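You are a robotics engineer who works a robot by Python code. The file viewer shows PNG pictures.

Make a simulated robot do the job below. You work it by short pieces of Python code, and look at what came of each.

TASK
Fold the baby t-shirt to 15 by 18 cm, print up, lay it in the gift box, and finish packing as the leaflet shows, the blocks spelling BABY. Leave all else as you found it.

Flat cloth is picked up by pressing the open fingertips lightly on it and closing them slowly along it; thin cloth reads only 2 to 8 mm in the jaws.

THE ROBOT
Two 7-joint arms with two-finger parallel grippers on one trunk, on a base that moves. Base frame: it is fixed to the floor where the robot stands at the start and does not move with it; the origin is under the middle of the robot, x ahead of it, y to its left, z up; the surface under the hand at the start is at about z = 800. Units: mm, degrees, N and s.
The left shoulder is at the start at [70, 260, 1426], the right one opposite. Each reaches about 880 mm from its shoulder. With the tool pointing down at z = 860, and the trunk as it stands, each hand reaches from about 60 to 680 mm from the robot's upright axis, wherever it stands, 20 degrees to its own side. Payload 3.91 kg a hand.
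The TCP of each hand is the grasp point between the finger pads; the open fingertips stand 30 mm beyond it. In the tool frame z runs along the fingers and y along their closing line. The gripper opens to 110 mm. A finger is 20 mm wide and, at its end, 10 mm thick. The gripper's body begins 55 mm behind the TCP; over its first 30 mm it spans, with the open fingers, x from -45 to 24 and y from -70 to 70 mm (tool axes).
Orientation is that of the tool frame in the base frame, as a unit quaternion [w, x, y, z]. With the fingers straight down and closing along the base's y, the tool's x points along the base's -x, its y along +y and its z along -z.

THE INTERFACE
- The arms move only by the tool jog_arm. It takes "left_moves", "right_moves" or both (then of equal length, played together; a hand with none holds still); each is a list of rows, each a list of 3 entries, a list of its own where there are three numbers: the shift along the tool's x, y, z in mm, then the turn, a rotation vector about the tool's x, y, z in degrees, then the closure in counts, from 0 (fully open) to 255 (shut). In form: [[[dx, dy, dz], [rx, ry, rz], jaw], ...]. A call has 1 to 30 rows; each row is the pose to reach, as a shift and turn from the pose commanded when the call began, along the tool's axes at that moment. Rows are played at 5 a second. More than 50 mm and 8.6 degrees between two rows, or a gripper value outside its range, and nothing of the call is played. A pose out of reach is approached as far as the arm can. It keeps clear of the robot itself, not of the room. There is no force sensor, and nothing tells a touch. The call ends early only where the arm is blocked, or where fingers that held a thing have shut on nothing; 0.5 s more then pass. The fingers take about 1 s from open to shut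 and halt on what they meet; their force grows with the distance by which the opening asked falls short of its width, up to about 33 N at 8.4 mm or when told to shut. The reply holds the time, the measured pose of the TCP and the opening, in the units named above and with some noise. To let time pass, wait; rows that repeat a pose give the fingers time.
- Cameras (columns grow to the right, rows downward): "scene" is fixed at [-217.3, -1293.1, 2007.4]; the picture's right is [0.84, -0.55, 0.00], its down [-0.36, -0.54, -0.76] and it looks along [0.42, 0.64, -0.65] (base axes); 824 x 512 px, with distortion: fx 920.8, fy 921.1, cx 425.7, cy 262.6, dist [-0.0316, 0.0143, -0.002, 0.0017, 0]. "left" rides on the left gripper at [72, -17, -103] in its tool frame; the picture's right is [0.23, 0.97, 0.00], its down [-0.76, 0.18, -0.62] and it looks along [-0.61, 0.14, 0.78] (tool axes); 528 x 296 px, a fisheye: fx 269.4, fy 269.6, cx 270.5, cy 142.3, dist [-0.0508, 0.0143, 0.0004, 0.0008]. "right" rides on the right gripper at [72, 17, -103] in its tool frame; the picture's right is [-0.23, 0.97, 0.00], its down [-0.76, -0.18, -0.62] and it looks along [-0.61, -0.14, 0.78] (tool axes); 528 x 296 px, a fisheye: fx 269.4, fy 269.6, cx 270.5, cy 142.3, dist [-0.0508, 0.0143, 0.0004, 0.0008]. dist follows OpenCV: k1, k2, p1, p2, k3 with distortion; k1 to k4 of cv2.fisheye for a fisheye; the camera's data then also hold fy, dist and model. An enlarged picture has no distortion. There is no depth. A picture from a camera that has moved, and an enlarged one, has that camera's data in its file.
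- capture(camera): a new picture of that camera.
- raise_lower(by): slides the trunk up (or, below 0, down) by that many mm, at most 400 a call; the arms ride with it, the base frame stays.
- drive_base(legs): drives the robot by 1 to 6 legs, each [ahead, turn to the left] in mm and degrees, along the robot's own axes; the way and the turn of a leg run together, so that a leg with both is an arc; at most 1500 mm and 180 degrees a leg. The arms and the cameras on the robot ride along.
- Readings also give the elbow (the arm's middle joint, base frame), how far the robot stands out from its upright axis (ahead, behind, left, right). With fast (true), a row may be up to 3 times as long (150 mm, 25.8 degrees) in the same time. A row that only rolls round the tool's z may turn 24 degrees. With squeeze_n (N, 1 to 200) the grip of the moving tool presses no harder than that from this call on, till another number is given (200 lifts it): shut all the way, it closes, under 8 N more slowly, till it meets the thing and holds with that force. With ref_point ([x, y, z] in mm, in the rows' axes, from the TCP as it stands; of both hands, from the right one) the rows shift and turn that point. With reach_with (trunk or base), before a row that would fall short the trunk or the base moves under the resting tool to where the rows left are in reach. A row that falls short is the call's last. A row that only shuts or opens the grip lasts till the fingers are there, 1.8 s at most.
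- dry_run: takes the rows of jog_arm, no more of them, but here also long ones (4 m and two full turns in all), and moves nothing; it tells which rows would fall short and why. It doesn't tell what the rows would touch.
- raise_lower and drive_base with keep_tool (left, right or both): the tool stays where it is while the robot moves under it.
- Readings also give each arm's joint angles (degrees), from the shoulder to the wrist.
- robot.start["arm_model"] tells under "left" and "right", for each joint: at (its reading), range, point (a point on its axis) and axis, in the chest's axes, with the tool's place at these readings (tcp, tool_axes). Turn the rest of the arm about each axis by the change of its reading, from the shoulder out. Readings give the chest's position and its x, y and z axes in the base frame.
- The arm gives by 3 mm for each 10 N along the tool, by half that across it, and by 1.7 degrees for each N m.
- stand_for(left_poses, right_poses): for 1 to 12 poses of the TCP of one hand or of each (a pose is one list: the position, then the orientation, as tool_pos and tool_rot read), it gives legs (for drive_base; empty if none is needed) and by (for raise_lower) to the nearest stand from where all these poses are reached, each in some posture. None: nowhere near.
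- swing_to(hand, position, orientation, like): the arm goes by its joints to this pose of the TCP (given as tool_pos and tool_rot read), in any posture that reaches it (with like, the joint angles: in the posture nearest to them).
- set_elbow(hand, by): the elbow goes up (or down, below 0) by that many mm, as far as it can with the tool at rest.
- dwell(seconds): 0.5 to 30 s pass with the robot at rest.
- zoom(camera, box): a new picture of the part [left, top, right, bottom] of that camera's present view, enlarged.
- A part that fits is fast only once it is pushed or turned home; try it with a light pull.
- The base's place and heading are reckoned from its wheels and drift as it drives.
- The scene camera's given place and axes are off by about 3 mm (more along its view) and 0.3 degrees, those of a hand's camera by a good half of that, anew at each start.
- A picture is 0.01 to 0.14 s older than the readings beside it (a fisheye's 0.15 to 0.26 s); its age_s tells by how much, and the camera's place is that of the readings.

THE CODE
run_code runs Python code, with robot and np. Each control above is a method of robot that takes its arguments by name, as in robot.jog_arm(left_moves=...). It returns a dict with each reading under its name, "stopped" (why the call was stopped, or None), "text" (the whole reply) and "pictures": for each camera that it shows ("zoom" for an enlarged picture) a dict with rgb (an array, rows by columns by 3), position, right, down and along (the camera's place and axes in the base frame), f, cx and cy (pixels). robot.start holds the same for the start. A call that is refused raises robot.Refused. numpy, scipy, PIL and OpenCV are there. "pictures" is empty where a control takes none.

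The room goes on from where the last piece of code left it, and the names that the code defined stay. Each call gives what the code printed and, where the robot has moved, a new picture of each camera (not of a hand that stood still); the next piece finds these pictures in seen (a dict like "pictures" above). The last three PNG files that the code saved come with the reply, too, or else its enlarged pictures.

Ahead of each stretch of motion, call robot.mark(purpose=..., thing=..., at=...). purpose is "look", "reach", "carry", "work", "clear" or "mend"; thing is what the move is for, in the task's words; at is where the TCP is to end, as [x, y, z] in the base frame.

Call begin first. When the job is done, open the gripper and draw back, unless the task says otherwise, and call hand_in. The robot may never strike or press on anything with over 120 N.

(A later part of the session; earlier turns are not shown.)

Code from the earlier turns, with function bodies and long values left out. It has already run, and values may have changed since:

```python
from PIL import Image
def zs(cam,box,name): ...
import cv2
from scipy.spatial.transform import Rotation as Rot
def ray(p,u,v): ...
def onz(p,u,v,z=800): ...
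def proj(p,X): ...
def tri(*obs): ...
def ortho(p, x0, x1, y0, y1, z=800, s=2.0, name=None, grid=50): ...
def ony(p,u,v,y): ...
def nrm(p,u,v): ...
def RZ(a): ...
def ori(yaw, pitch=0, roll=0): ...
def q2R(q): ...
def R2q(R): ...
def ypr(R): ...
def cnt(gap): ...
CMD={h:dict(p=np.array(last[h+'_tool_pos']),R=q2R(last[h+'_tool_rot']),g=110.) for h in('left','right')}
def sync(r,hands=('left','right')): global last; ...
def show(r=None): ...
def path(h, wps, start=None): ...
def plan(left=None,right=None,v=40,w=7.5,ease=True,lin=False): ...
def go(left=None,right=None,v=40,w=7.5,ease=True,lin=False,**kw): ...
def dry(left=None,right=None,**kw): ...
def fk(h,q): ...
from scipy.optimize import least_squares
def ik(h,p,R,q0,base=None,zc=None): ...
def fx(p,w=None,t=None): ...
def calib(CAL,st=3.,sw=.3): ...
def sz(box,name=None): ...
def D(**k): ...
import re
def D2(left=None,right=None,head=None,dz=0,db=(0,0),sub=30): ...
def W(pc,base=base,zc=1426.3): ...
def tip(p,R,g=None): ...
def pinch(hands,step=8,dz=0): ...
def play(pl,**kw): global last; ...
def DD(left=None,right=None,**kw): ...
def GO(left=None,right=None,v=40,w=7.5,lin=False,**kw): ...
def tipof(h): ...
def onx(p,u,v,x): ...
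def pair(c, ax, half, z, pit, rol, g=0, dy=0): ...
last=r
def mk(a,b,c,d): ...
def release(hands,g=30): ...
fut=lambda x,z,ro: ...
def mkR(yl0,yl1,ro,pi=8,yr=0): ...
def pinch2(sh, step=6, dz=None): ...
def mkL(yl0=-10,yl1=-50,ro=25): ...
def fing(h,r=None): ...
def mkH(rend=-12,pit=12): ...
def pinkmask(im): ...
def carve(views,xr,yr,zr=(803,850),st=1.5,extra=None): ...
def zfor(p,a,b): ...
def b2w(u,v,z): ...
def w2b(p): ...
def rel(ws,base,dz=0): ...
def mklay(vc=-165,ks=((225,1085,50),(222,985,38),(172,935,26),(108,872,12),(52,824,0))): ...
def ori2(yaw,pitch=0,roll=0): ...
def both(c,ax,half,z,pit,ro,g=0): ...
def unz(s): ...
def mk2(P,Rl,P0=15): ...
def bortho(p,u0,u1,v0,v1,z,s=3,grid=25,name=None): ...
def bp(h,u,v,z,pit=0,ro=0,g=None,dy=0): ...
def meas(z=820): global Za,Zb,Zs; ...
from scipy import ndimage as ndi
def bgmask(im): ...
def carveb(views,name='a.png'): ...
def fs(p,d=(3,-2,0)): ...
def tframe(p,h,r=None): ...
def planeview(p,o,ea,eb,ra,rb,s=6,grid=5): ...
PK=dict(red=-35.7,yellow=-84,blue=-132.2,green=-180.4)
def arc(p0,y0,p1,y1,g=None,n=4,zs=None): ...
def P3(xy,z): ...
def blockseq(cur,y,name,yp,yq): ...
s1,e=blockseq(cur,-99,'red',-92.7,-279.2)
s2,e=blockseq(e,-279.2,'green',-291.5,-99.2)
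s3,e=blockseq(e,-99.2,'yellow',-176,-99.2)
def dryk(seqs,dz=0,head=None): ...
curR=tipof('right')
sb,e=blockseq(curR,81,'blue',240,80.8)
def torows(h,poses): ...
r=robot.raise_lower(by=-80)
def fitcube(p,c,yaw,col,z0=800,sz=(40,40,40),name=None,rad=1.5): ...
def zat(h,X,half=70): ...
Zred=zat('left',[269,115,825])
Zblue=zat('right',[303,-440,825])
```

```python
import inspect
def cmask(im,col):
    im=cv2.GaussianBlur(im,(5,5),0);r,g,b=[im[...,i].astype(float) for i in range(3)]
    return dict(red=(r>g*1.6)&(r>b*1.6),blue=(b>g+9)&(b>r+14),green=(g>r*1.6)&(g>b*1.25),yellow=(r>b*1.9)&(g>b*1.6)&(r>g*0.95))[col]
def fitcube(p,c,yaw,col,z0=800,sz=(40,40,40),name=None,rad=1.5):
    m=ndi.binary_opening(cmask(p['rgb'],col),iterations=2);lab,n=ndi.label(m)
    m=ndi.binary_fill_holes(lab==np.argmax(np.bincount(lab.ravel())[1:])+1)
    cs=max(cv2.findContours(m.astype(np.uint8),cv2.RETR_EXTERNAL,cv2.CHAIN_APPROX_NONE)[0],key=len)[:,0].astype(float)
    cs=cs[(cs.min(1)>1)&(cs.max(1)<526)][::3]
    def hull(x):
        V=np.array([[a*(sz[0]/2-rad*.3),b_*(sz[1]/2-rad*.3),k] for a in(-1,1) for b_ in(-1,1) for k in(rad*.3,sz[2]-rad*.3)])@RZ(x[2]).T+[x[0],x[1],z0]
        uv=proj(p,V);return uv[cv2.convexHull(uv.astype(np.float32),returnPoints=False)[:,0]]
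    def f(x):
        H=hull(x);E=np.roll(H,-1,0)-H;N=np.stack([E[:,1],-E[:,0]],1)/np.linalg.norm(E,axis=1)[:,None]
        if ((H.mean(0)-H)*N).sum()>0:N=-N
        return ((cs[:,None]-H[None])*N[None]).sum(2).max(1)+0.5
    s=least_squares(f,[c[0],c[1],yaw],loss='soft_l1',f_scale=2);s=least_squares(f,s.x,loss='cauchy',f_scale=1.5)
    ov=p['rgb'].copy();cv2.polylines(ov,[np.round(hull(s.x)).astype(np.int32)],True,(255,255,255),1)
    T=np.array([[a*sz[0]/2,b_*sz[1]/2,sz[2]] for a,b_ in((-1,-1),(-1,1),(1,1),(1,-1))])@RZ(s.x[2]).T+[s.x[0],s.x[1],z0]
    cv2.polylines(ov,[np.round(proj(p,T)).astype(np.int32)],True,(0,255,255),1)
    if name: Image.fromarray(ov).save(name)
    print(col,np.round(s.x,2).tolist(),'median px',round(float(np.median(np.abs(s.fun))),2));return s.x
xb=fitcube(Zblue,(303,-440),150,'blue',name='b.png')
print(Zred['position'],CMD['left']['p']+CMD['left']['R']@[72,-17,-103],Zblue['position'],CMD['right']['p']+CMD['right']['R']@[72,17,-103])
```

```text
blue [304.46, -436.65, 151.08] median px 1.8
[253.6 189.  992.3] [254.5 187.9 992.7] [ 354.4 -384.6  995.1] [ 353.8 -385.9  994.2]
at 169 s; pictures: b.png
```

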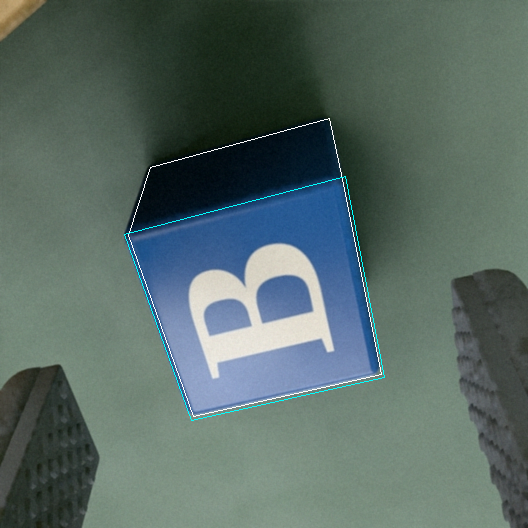

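```python
a_=np.radians(13.2);t_=np.arccos(0.7814)
MOUNT={}
for h,s in(('left',1),('right',-1)):
    al=np.array([-np.sin(t_)*np.cos(a_),s*np.sin(t_)*np.sin(a_),np.cos(t_)]);ri=np.array([s*np.sin(a_),np.cos(a_),0])
    MOUNT[h]=dict(p=np.array([72,-17.*s,-103]),right=ri,down=np.cross(al,ri),along=al)
def nom(p,h,c=None):
    c=c or CMD[h];q=dict(p);q['position']=c['p']+c['R']@MOUNT[h]['p']
    for k in('right','down','along'): q[k]=c['R']@MOUNT[h][k]
    q['cmd']=dict(c);q['hand']=h;return q
Zred=nom(Zred,'left');Zblue=nom(Zblue,'right')
xr=fitcube(Zred,(269,115),177.3,'red');xb=fitcube(Zblue,(303,-440),150,'blue')
robot.mark(purpose='reach',thing='red B and blue B blocks',at=[float(xr[0]),float(xr[1]),851.])
GO(left=[tip(P3(xr,845),ori(xr[2]-270),58),tip(P3(xr,821),ori(xr[2]-270),56)],right=[tip(P3(xb,845),ori(xb[2]+90),58),tip(P3(xb,821),ori(xb[2]+90),56)],v=14)
Zred2=nom(zat('left',P3(xr,825)),'left');Zblue2=nom(zat('right',P3(xb,825)),'right')
xr2=fitcube(Zred2,xr,xr[2],'red',name='a.png');xb2=fitcube(Zblue2,xb,xb[2],'blue',name='b.png')
def grip(hands,g=0,**kw): return play({h:[(CMD[h]['p'],CMD[h]['R'],g)] for h in hands},**kw)
grip(['left','right'],squeeze_n=20);show();print(CMD['left']['p'],CMD['right']['p'])
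```

```text
red [268.42, 113.56, 177.61] median px 1.0
blue [303.54, -437.84, 151.77] median px 2.38
red [268.19, 114.83, 177.49] median px 1.29
blue [304.34, -436.86, 150.75] median px 1.44
left [268.4 113.5 850.7] ypr [-92.6  -0.    0. ] gap 39.1 q [66.0, 40.1, -121.6, 126.3, -59.2, -41.8, 85.4] elb [369.0, 317.0, 1208.0]
right [ 303.4 -437.7  849.9] ypr [-117.9   -0.1   -0.1] gap 39.1 q [75.6, 36.8, -123.3, 109.5, -52.7, -23.9, -92.4] elb [262.0, -628.0, 1252.0]
t 171.9 base [-42.2, -111.7, -8.1] chest [-40.5, -112.7, 1347.4] stopped None
[268.4 113.6 851. ] [ 303.5 -437.8  851. ]
at 172 s; pictures: scene, right, left, a.png, b.png
```

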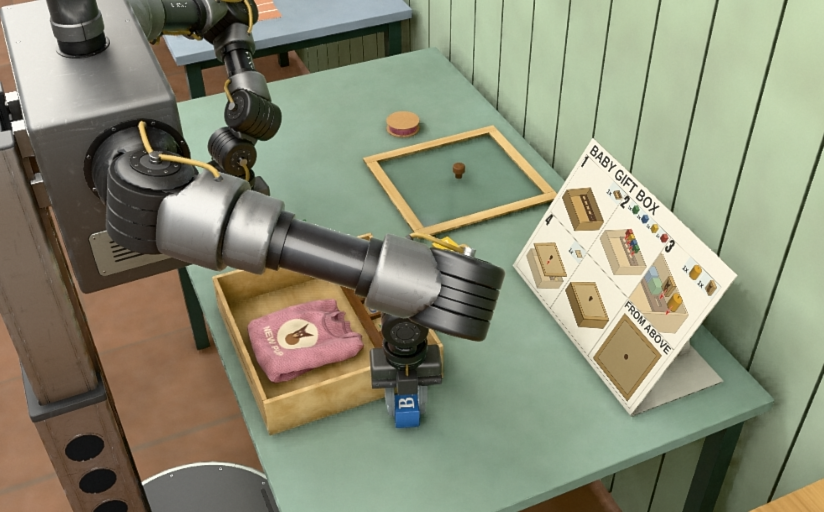

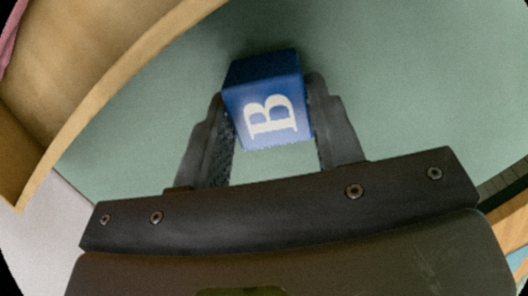

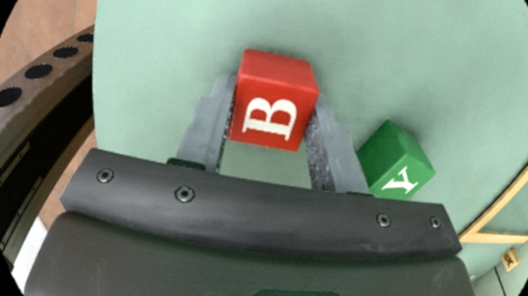

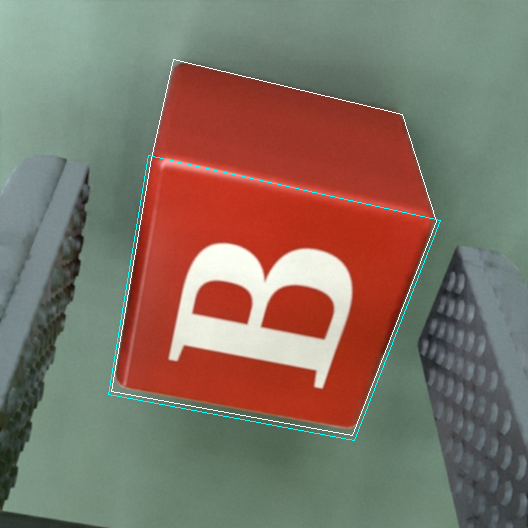

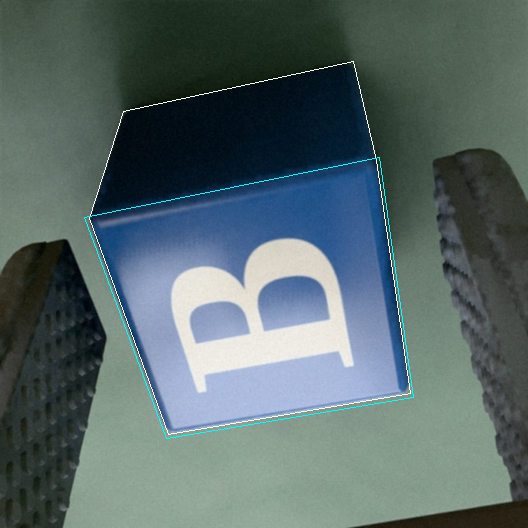

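```python
def fitcube(p,c,yaw,col,z0=800,sz=(40,40,40),name=None,rad=2.0,quiet=False):
    m=ndi.binary_opening(cmask(p['rgb'],col),iterations=2);lab,n=ndi.label(m)
    m=ndi.binary_fill_holes(lab==np.argmax(np.bincount(lab.ravel())[1:])+1)
    cs=max(cv2.findContours(m.astype(np.uint8),cv2.RETR_EXTERNAL,cv2.CHAIN_APPROX_NONE)[0],key=len)[:,0].astype(float)
    cs=cs[(cs.min(1)>1)&(cs.max(1)<526)][::3]
    sp=np.array([[np.cos(a)*np.cos(b),np.sin(a)*np.cos(b),np.sin(b)] for a in np.linspace(0,np.pi/2,5) for b in np.linspace(0,np.pi/2,5)])*rad
    V0=np.vstack([(np.array(sz)/2-rad+sp)*[a,b,k] for a in(-1,1) for b in(-1,1) for k in(-1,1)])+[0,0,sz[2]/2]
    def hull(x):
        uv=proj(p,V0@RZ(x[2]).T+[x[0],x[1],z0]);return uv[cv2.convexHull(uv.astype(np.float32),returnPoints=False)[:,0]]
    def f(x):
        H=hull(x);E=np.roll(H,-1,0)-H;k=np.linalg.norm(E,axis=1)>.3;H=H[k];E=E[k];N=np.stack([E[:,1],-E[:,0]],1)/np.linalg.norm(E,axis=1)[:,None]
        if ((H.mean(0)-H)*N).sum()>0:N=-N
        return ((cs[:,None]-H[None])*N[None]).sum(2).max(1)-x[3]
    s=least_squares(f,[c[0],c[1],yaw,0.],loss='soft_l1',f_scale=2,diff_step=1e-5);s=least_squares(f,s.x,loss='cauchy',f_scale=2.5)
    ov=p['rgb'].copy();cv2.polylines(ov,[np.round(hull(s.x)).astype(np.int32)],True,(255,255,255),1)
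    if name: Image.fromarray(ov).save(name)
    if not quiet: print(col,np.round(s.x,2).tolist(),'median px',round(float(np.median(np.abs(s.fun))),2))
    return s.x
for Z,x,c in((Zred,xr,'red'),(Zred2,xr,'red'),(Zblue,xb,'blue'),(Zblue2,xb,'blue')): fitcube(Z,x,x[2],c)
def inhand(h,col,name=None):
    c=CMD[h];t=tipof(h);p=nom(zat(h,t+[0,0,4]),h);x=fitcube(p,t,ypr(c['R'])[0],col,z0=t[2]-21,name=name,quiet=True)
    d=c['R'].T@(P3(x,t[2])-t);print(h,'in hand offset (tool x,y)',np.round(d[:2],2).tolist(),'yaw',round(x[2]-ypr(c['R'])[0],2),'px',round(x[3],1));return d
dL=inhand('left','red');dR=inhand('right','blue')
e=b2w(271.3,PK['red'],0)
robot.mark(purpose='carry',thing='red B block to its pocket',at=[float(e[0]),float(e[1]),860.])
GO(left=[tip(P3(xr,870),ori(-94),0),tip((290,85,915),ori(-130),0),tip((350,0,920),ori(-205),0),tip(P3(e,915),ori(-275),0),tip(P3(e,880),ori(-279.2),0)],
   right=[tip(P3(xb,870),ori(240),0),tip((308,-438,905),ori(205),0),tip((325,-435,915),ori(145),0),tip((340,-430,915),ori(85),0),tip((342,-425,915),ori(80.8),0)],v=35,w=8.2);show()
dL=inhand('left','red','a.png')
H1=nom(robot.zoom(camera='left',box=[190,0,350,130])['pictures']['zoom'],'left');Image.fromarray(H1['rgb']).save('b.png')
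bortho(H1,230,320,-120,0,821,s=8,grid=10,name='c.png');
```

```text
red [268.79, 113.4, 177.55, 0.32] median px 0.26
red [268.41, 115.25, 177.69, -3.33] median px 0.31
blue [303.1, -437.81, 151.02, -0.3] median px 0.9
blue [303.94, -437.08, 150.84, -1.24] median px 0.71
left in hand offset (tool x,y) [-0.87, 0.33] yaw 0.16 px 0.9
right in hand offset (tool x,y) [-0.49, -0.44] yaw -0.31 px 1.4
left [408.7 -92.9 909.5] ypr [80.3  0.2 -0.1] gap 39.1 q [83.2, 8.5, -117.9, 98.9, -62.6, -11.1, -91.8] elb [440.0, 109.0, 1288.0]
right [ 341.6 -425.2  944.6] ypr [80.9  0.2 -0.3] gap 39.1 q [83.0, 37.8, -111.0, 115.7, -69.0, -16.0, 76.8] elb [271.0, -632.0, 1297.0]
t 177.6 base [-42.2, -111.7, -8.1] chest [-40.4, -112.7, 1346.7] stopped None
left in hand offset (tool x,y) [-0.29, 0.37] yaw 0.98 px 1.2
at 178 s; pictures: scene, right, left, a.png, b.png, c.png
```

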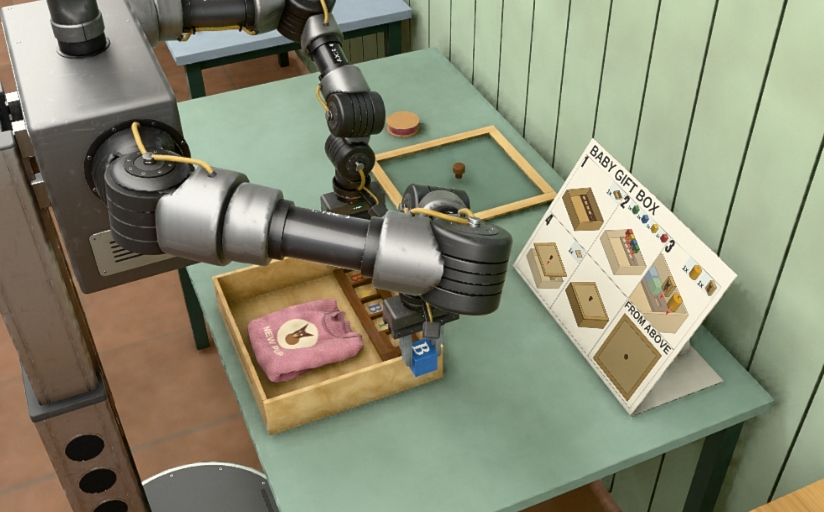

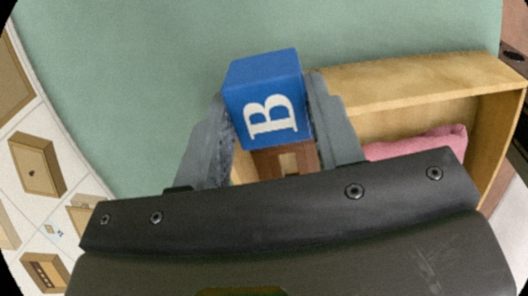

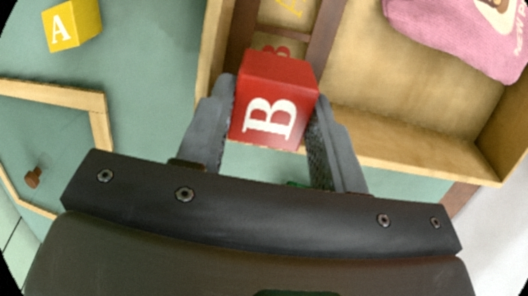

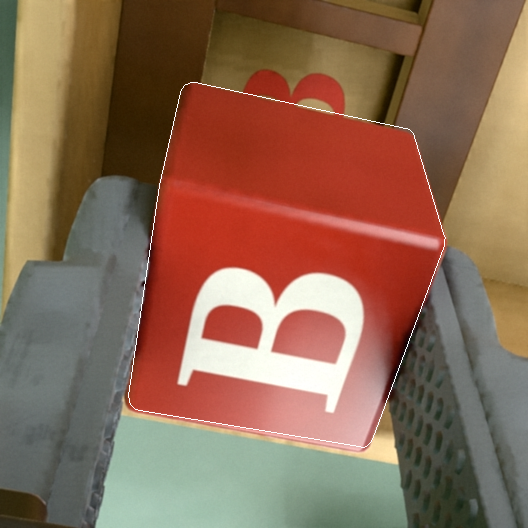

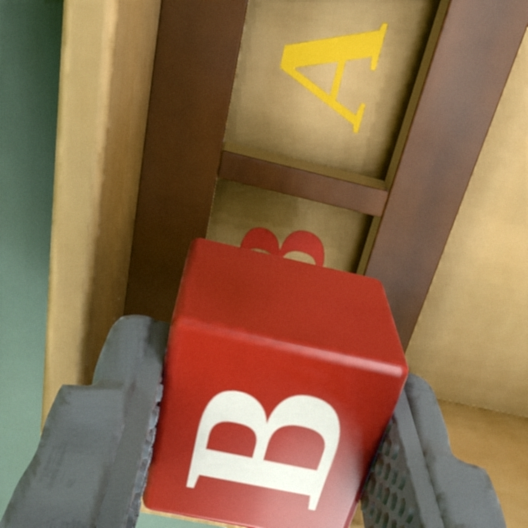

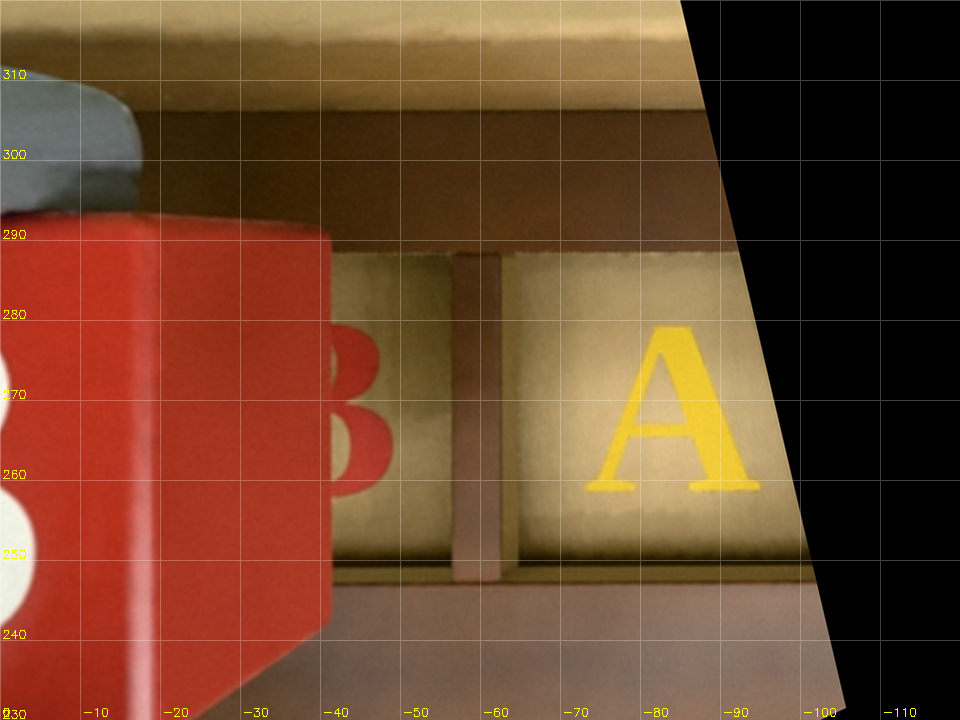

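```python
GO(left=[tip(b2w(268.2,-35.9,865),ori(-279.2),0),tip(b2w(268.2,-35.9,846),ori(-279.2),0)],v=12);show()
H2=nom(robot.zoom(camera='left',box=[190,0,350,130])['pictures']['zoom'],'left');Image.fromarray(H2['rgb']).save('b.png')
bortho(H2,230,320,-120,0,821,s=8,grid=10,name='c.png');
```

```text
left [405.3 -92.6 875.6] ypr [80.5  0.2 -0.1] gap 39.1 q [79.4, 7.8, -119.6, 95.0, -60.1, -13.2, -94.6] elb [435.0, 105.0, 1262.1]
right [ 341.6 -425.4  944.5] ypr [81.   0.2 -0.3] gap 39.1 q [83.0, 37.8, -111.0, 115.7, -69.0, -16.0, 76.7] elb [271.0, -632.0, 1297.0]
t 178.9 base [-42.2, -111.7, -8.1] chest [-40.4, -112.9, 1346.6] stopped None
at 179 s; pictures: scene, left, b.png, c.png
```

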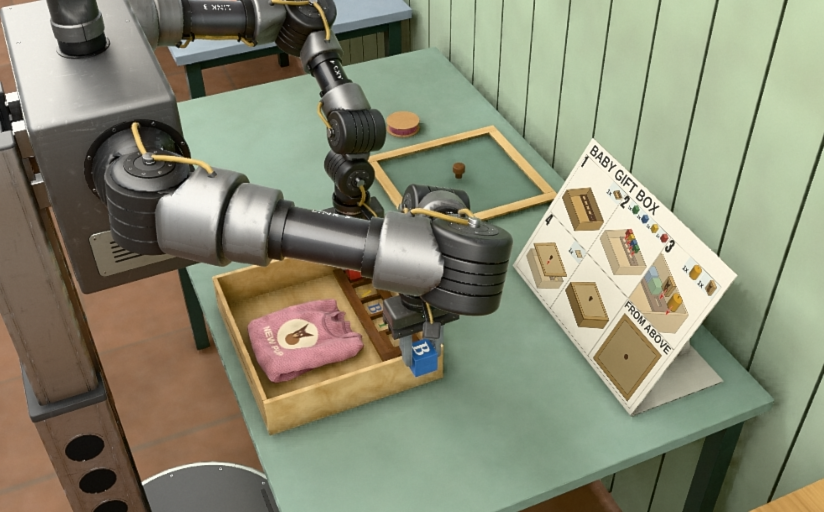

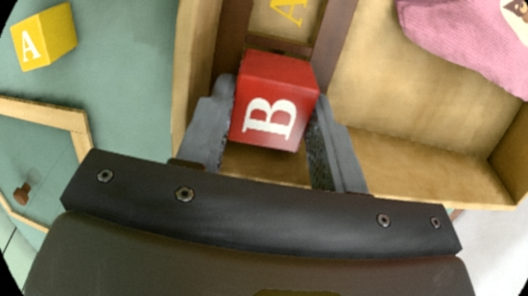

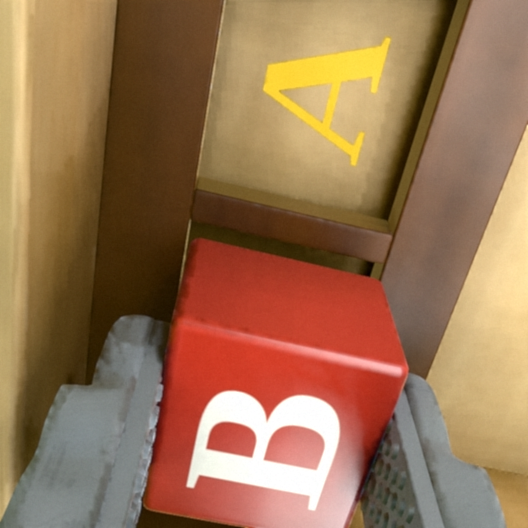

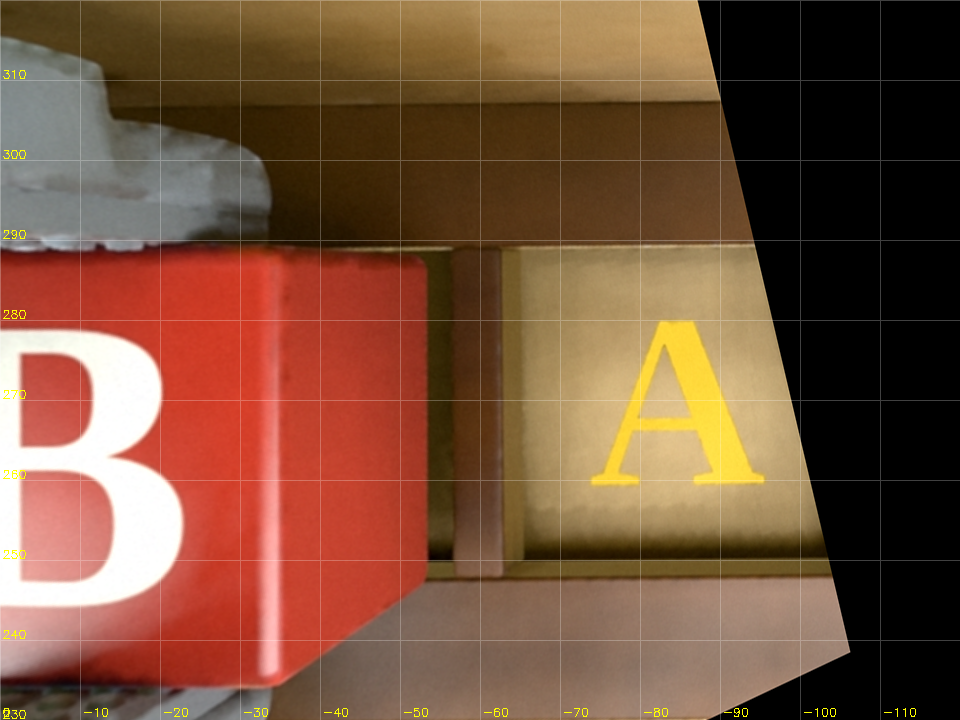

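```python
robot.mark(purpose='carry',thing='red B block into its pocket',at=[405.,-93.,860.])
GO(left=[tip(b2w(268.6,-36.3,842),ori(-279.2),0),tip(b2w(268.6,-36.3,835),ori(-279.2),0)],v=5);print(last['left_tool_pos'],CMD['left']['p'])
if last['left_tool_pos'][2]-CMD['left']['p'][2]<1.5:
    GO(left=[tip(b2w(268.6,-36.3,829),ori(-279.2),0)],v=4);print(last['left_tool_pos'],CMD['left']['p'])
show()
H3=nom(robot.zoom(camera='left',box=[190,0,350,130])['pictures']['zoom'],'left');Image.fromarray(H3['rgb']).save('b.png')
```

```text
[406.0, -93.0, 864.5] [406.3 -92.8 865. ]
[406.3, -93.1, 859.8] [406.3 -92.8 859. ]
left [406.3 -93.1 859.8] ypr [80.6  0.4 -0. ] gap 39.1 q [78.1, 6.8, -121.3, 92.4, -58.1, -13.2, -95.9] elb [432.0, 100.0, 1253.0]
right [ 341.6 -425.1  944.7] ypr [81.   0.2 -0.3] gap 39.1 q [82.9, 37.8, -111.0, 115.7, -68.9, -16.0, 76.7] elb [271.0, -632.0, 1297.0]
t 180.8 base [-42.2, -111.7, -8.1] chest [-40.4, -112.5, 1346.9] stopped None
at 181 s; pictures: scene, left, b.png
```

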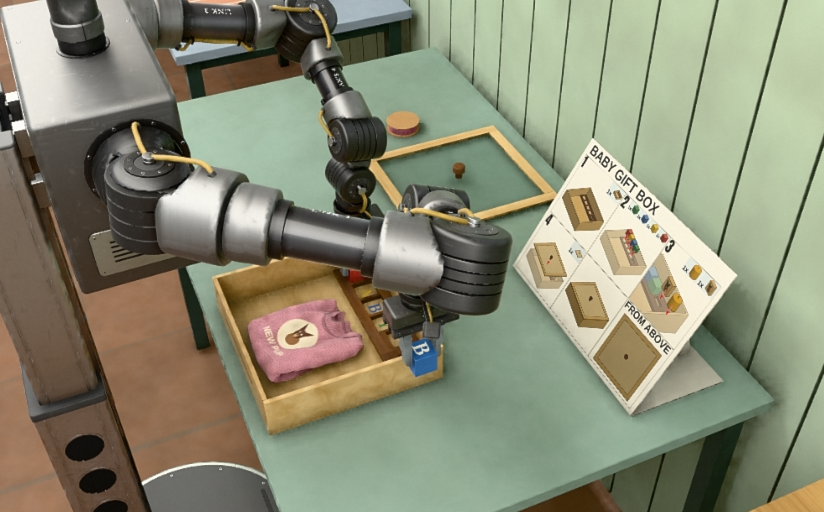

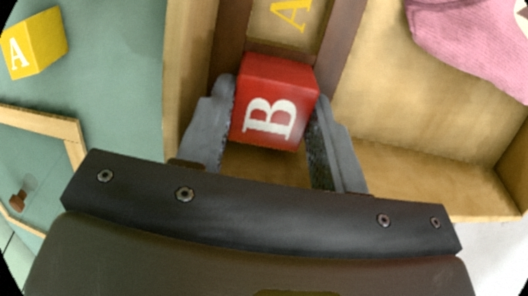

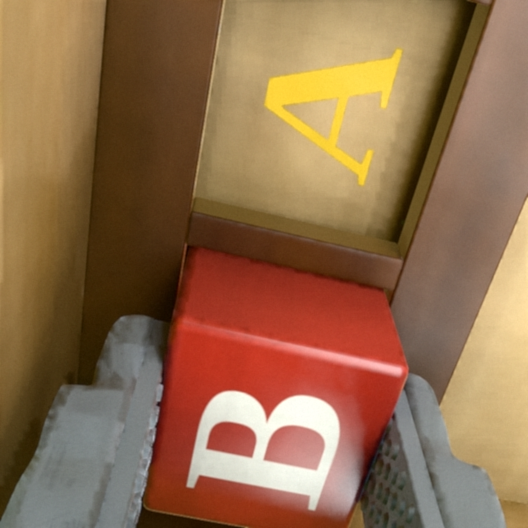

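```python
robot.mark(purpose='clear',thing='red B block',at=[406.,-93.,930.])
grip(['left'],45)
GO(left=[tip(b2w(268.6,-36.3,892),ori(-279.2),45)],v=22)
robot.mark(purpose='carry',thing='blue B block to its pocket (left hand on to the green Y)',at=[float(x) for x in b2w(268.5,-132,890).round()])
GO(left=[tip((400,-40,915),ori(-283),52),tip((375,60,900),ori(-290),62),tip((368,80.5,860),ori(-291.5),62)],
   right=[tip((362,-330,917),ori(80.8),0),tip(b2w(268.5,-140,912),ori(80.8),0),tip(b2w(268.5,-132,862),ori(80.8),0)],v=32);show()
dR=inhand('right','blue')
def hview(h,u0,u1,v0,v1,name='c.png',z=821):
    H=nom(robot.zoom(camera=h,box=[190,0,350,130])['pictures']['zoom'],h);Image.fromarray(H['rgb']).save('b.png')
    bortho(H,u0,u1,v0,v1,z,s=8,grid=10,name=name);return H
H=hview('right',230,320,-220,-100)
Zg=nom(zat('left',[368,80.5,825]),'left');xg=fitcube(Zg,(368,80.5),158.5,'green',name='a.png')
```

```text
left [367.7  80.5 889.6] ypr [68.2 -0.2 -0. ] gap 61.9 q [81.9, 33.8, -125.6, 117.8, -56.0, -23.7, -114.6] elb [413.0, 275.0, 1282.0]
right [ 389.9 -187.   892.1] ypr [81.   0.2 -0.3] gap 39.1 q [78.0, -0.9, -113.5, 88.5, -66.2, -11.7, 90.2] elb [359.0, -399.0, 1255.0]
t 185.8 base [-42.2, -111.7, -8.1] chest [-40.4, -112.3, 1346.0] stopped None
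right in hand offset (tool x,y) [-0.15, -0.5] yaw -0.38 px 1.8
green [367.71, 80.57, 160.94, 1.05] median px 0.85
at 186 s; pictures: scene, right, left, b.png, c.png, a.png
```

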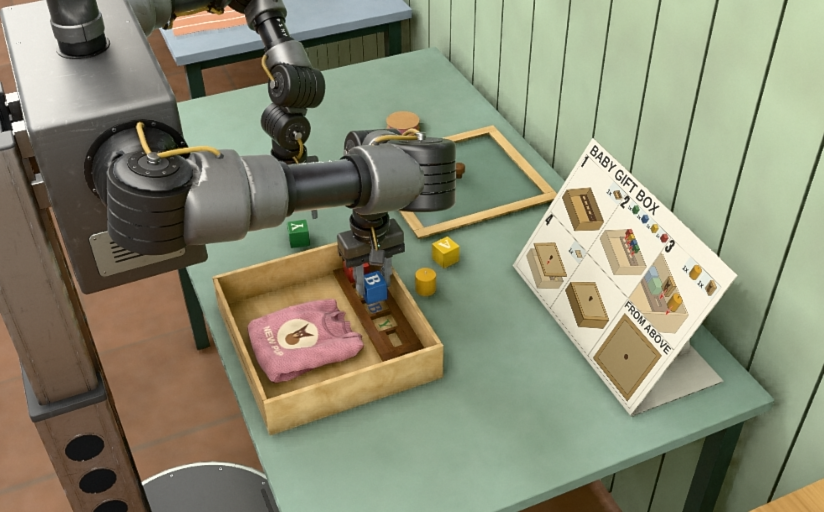

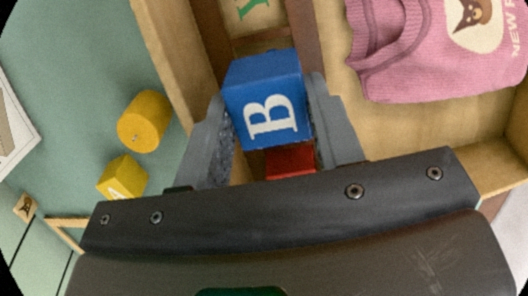

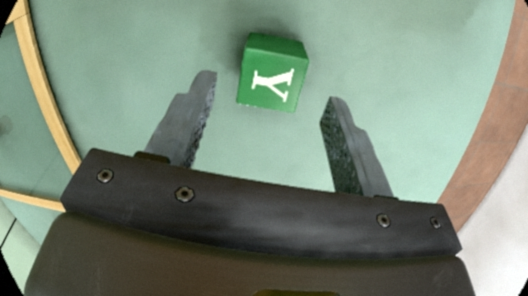

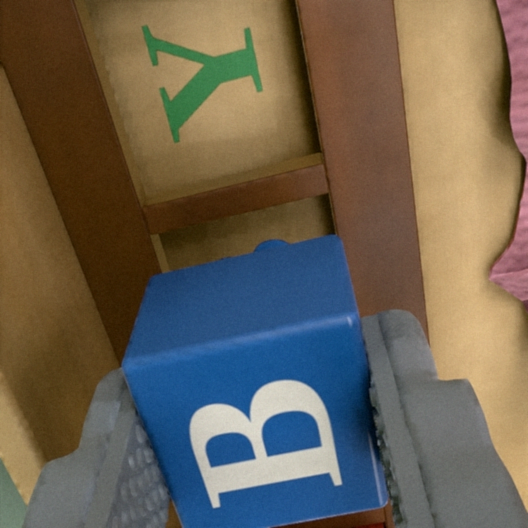

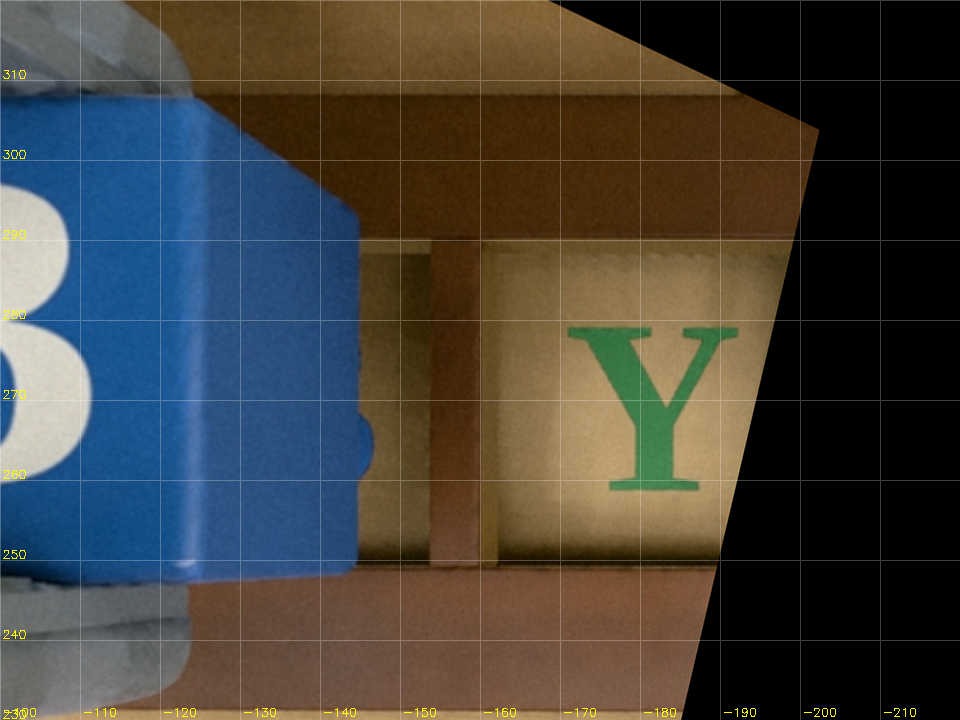

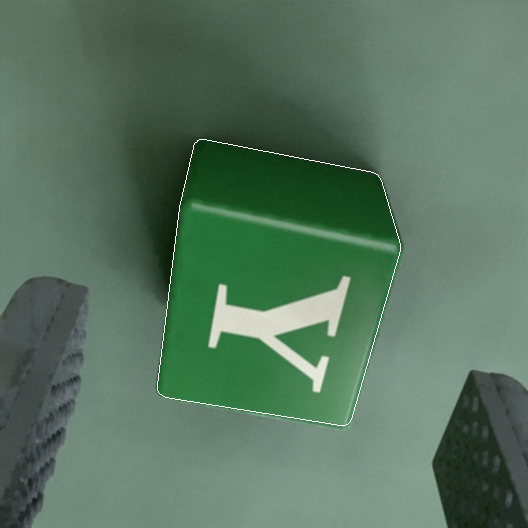

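```python
robot.mark(purpose='carry',thing='blue B block into its pocket (left hand down to the green Y)',at=[391.,-188.,860.])
GO(left=[tip(P3(xg,845),ori(70.3),58),tip(P3(xg,826),ori(70.3),56)],right=[tip(b2w(269.3,-133.2,847),ori(80.8),0),tip(b2w(269.3,-133.2,836),ori(80.8),0)],v=8);print(last['right_tool_pos'],CMD['right']['p'])
assert last['right_tool_pos'][2]-CMD['right']['p'][2]<1.5
GO(left=[tip(P3(xg,821),ori(70.3),56)],right=[tip(b2w(269.3,-133.2,829.5),ori(80.8),0)],v=4);print(last['right_tool_pos'],CMD['right']['p'])
H=hview('right',230,320,-220,-100)
```

```text
[390.9, -188.1, 865.3] [ 391.5 -188.5  866. ]
[390.8, -188.0, 859.7] [ 391.5 -188.5  859.5]
at 189 s; pictures: scene, right, left, b.png, c.png
```

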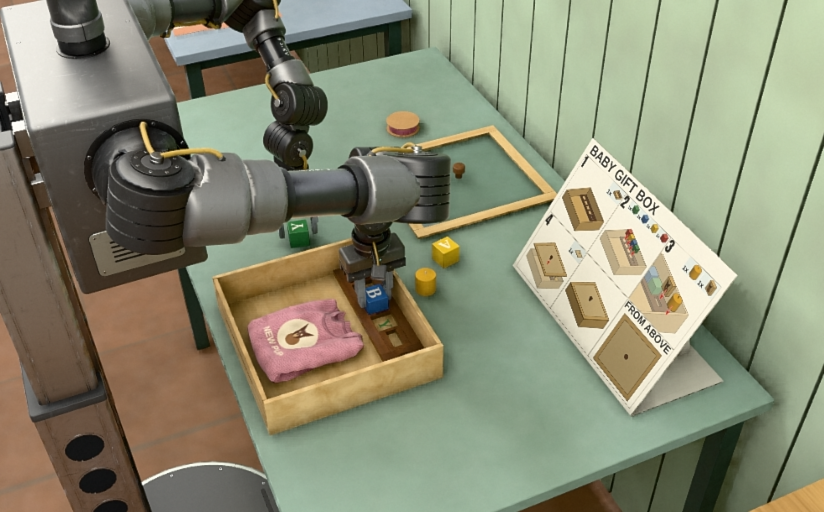

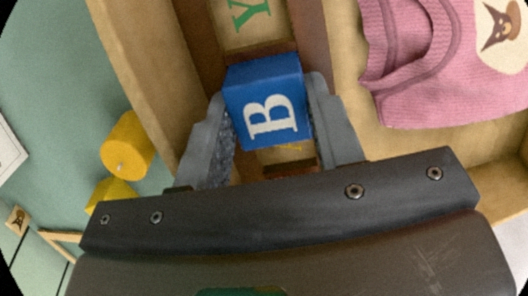

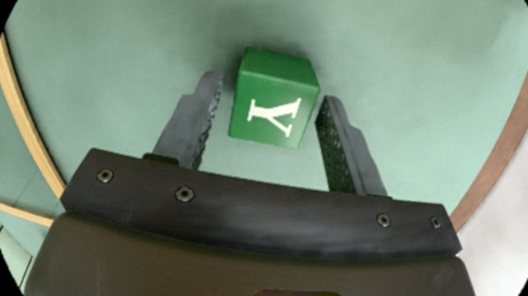

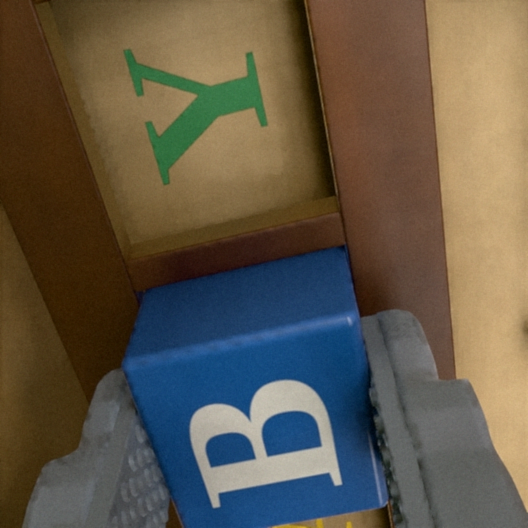

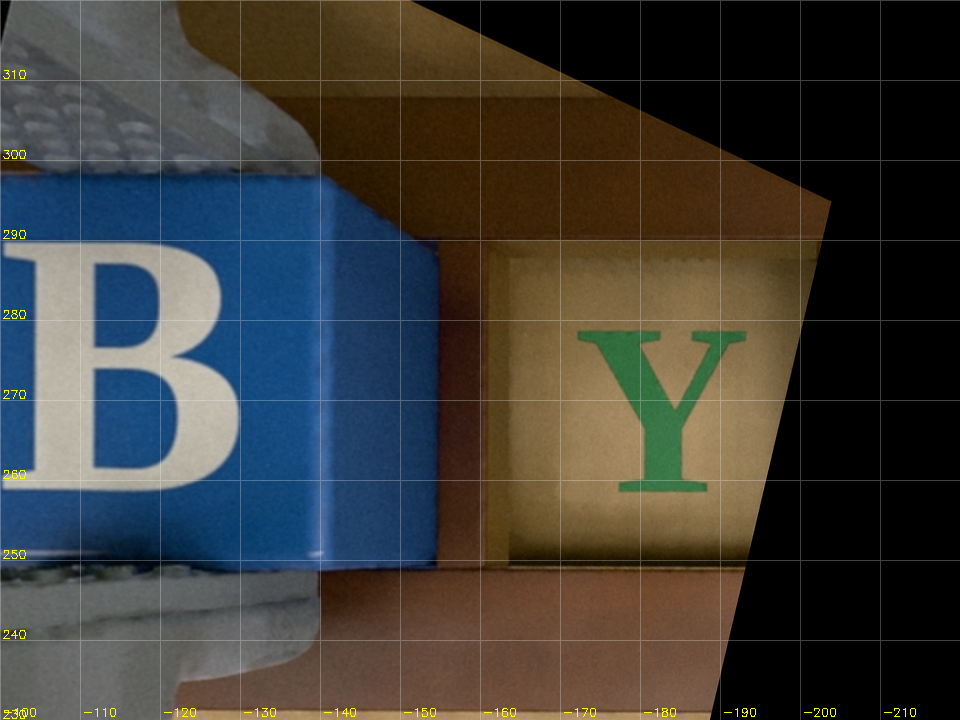

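```python
robot.mark(purpose='clear',thing='blue B block (left hand grips the green Y)',at=[391.,-188.,925.])
play({'left':[(CMD['left']['p'],CMD['left']['R'],0)],'right':[(CMD['right']['p'],CMD['right']['R'],45)]},squeeze_n=20);show()
GO(left=[tip(P3(xg,880),ori(72),0)],right=[tip(b2w(269.3,-133.2,892),ori(80.8),45)],v=22)
e=b2w(268.6,-180.3,0)
robot.mark(purpose='carry',thing='green Y block to its pocket',at=[float(e[0]),float(e[1]),895.])
GO(left=[tip((372,55,915),ori(105),0),tip((378,-40,920),ori(170),0),tip((382,-150,918),ori(230),0),tip(P3(e,910),ori(258),0),tip(P3(e,876),ori(260.8),0)],
   right=[tip((395,-260,915),ori(80),50),tip((410,-400,915),ori(78),56),tip((425,-450,912),ori(76),60),tip((430,-460,910),ori(75),62),tip((430,-460,910),ori(75),62)],v=35,w=8.2);show()
dL=inhand('left','green','a.png')
H=hview('left',230,320,-220,-100)
```

```text
left [368.2  80.1 850.9] ypr [70.   0.2  0.1] gap 39.1 q [75.2, 33.6, -123.1, 111.5, -54.7, -25.8, -118.4] elb [404.0, 275.0, 1246.0]
right [ 391.1 -188.7  859.1] ypr [81.   0.1 -0.2] gap 45.1 q [74.5, -1.7, -115.4, 83.2, -63.4, -12.8, 86.1] elb [353.0, -394.0, 1233.0]
t 190.0 base [-42.2, -111.7, -8.1] chest [-40.4, -112.8, 1346.4] stopped None
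left [ 382.6 -235.1  905.4] ypr [-99.3  -0.2   0.3] gap 39.1 q [78.4, -11.7, -112.1, 77.6, -68.6, -7.3, 89.1] elb [402.0, -20.0, 1261.0]
right [ 430.8 -460.7  938.9] ypr [75.5  0.2  0.1] gap 63.0 q [86.3, 34.0, -114.5, 94.0, -63.5, -4.7, 65.8] elb [288.0, -614.0, 1312.0]
t 197.2 base [-42.2, -111.7, -8.1] chest [-40.4, -113.2, 1346.0] stopped None
left in hand offset (tool x,y) [-0.07, 0.44] yaw 0.21 px -0.4
at 197 s; pictures: scene, right, left, a.png, b.png, c.png
```

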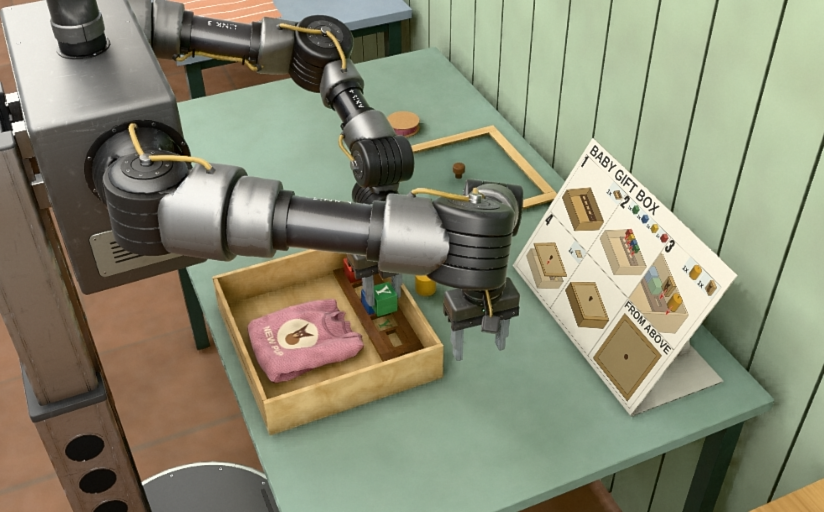

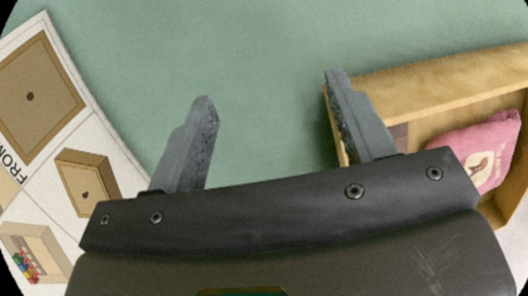

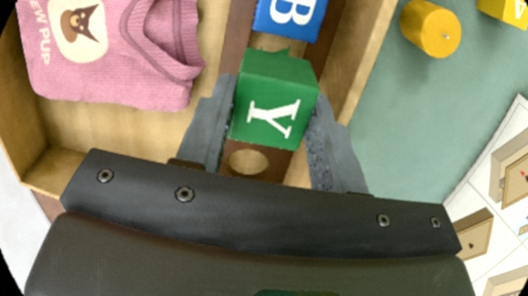

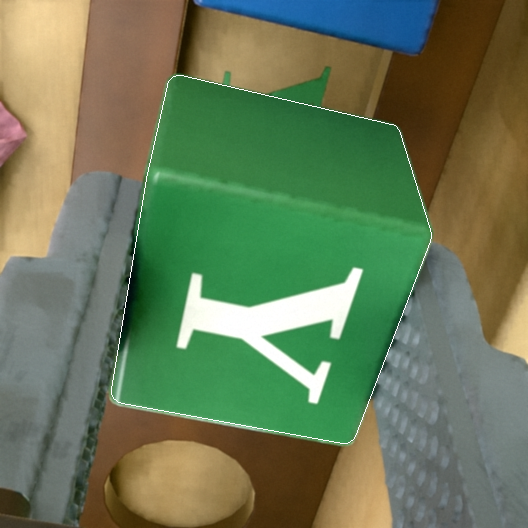

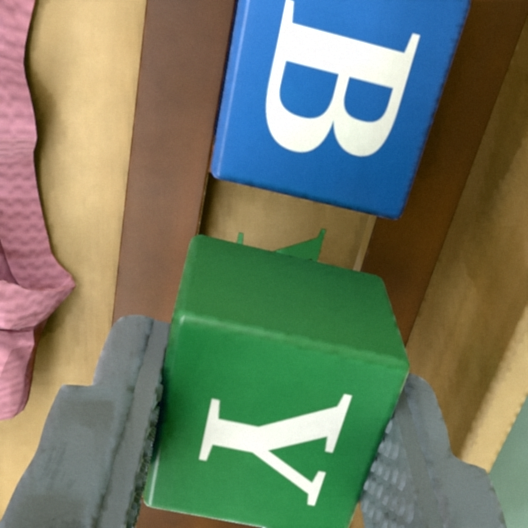

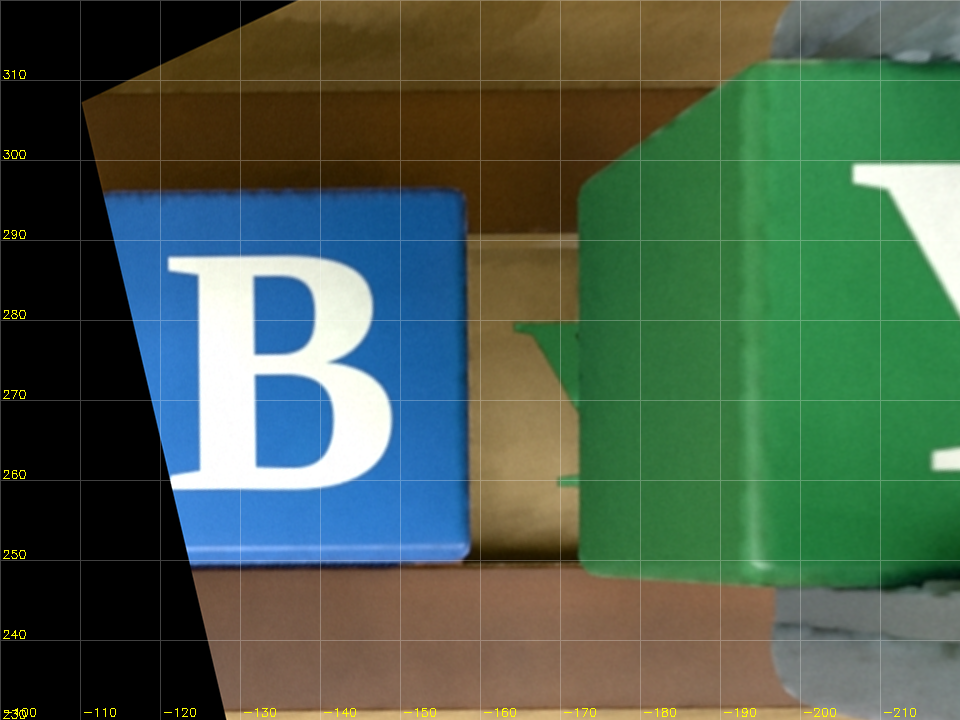

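```python
def insert(h,u,v,yaw,z1=835.5,z2=829.3,z0=848):
    GO(**{h:[tip(b2w(u,v,max(z0,tipof(h)[2]-12)),ori(yaw),0),tip(b2w(u,v,z0),ori(yaw),0),tip(b2w(u,v,z1),ori(yaw),0)]},v=8);d=last[h+'_tool_pos'][2]-CMD[h]['p'][2];print(last[h+'_tool_pos'],CMD[h]['p'])
    if d>1.5: print('BLOCKED');return False
    GO(**{h:[tip(b2w(u,v,z2),ori(yaw),0)]},v=4);print(last[h+'_tool_pos'],CMD[h]['p']);return True
robot.mark(purpose='carry',thing='green Y block into its pocket',at=[384.,-235.,860.])
insert('left',269.6,-179.7,260.8)
H=hview('left',230,320,-220,-100)
```

```text
[383.4, -234.1, 865.9] [ 384.4 -234.5  865.5]
[383.3, -234.6, 859.7] [ 384.4 -234.5  859.3]
at 200 s; pictures: scene, left, b.png, c.png
```

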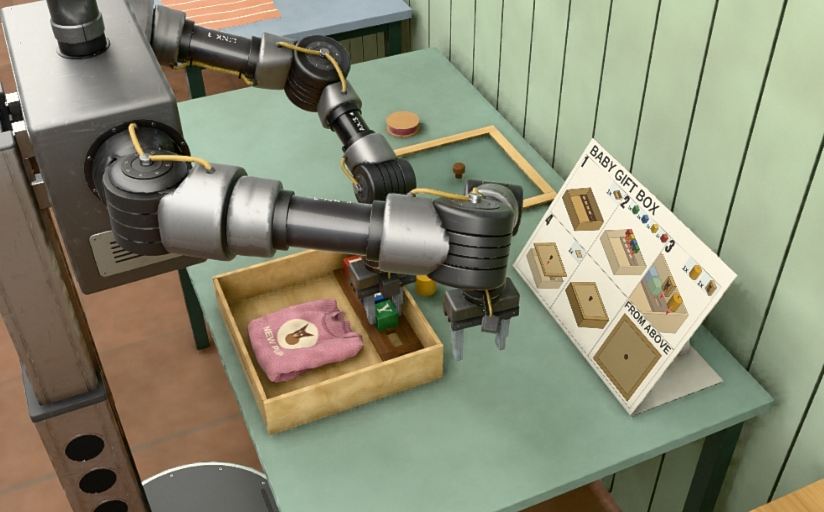

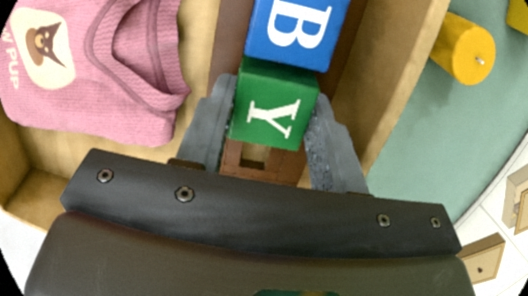

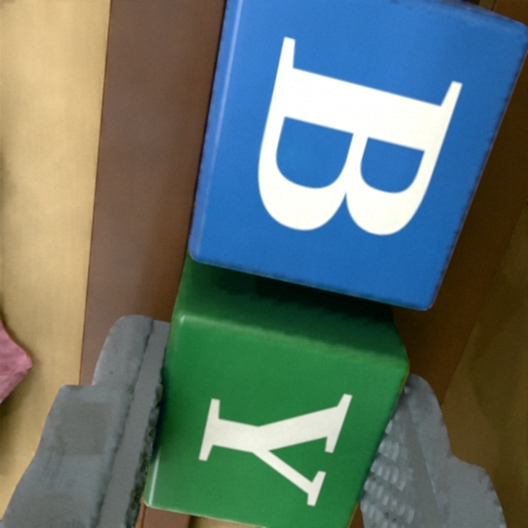

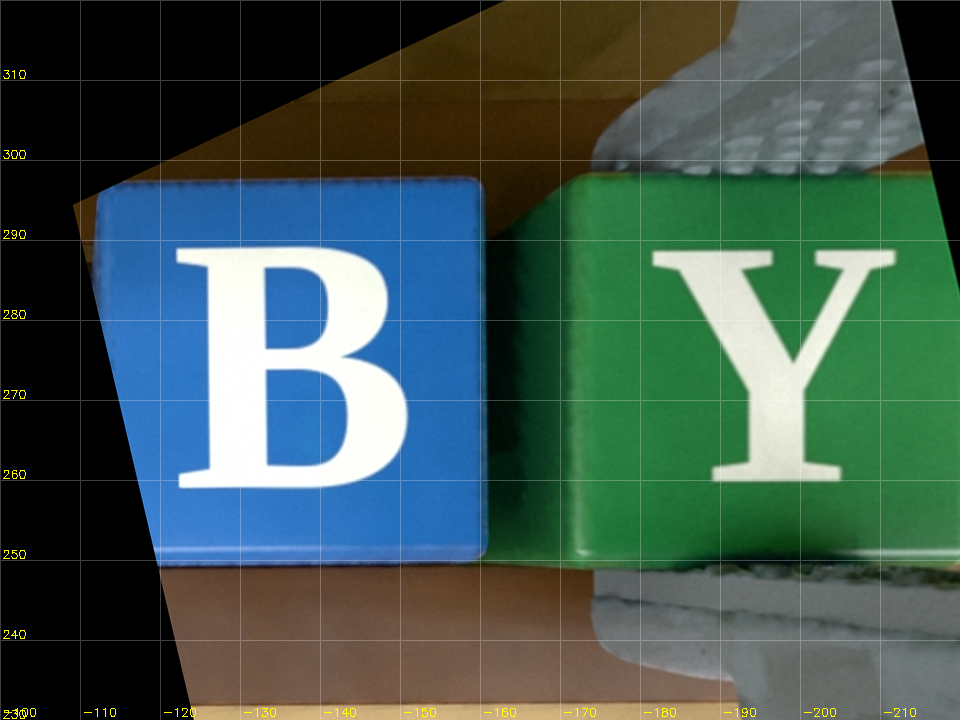

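```python
robot.mark(purpose='clear',thing='green Y block',at=[384.,-235.,922.])
grip(['left'],45)
GO(left=[tip(b2w(269.6,-179.7,890),ori(260.8),45)],v=22)
robot.mark(purpose='reach',thing='yellow A block',at=[587.,-135.,890.])
GO(left=[tip((430,-212,910),ori(243),52),tip((560,-146,895),ori(192),62),tip((587,-135.5,860),ori(184),62)],v=32,w=8.2);show()
Zy=nom(zat('left',[587,-135.5,825]),'left');xy=fitcube(Zy,(587,-135.5),-86,'yellow',name='a.png')
```

```text
left [ 586.6 -135.5  889.6] ypr [-176.1    0.5   -0.1] gap 62.1 q [78.8, -10.3, -129.9, 34.7, -57.4, 23.1, -22.1] elb [406.0, -7.0, 1255.0]
right [ 430.8 -460.6  939.1] ypr [75.5  0.2  0.1] gap 63.0 q [86.2, 34.0, -114.5, 94.0, -63.5, -4.8, 65.8] elb [289.0, -614.0, 1312.0]
t 204.2 base [-42.2, -111.7, -8.1] chest [-40.5, -113.1, 1346.6] stopped None
yellow [591.33, -133.77, -86.72, -2.99] median px 1.38
at 204 s; pictures: scene, left, a.png
```

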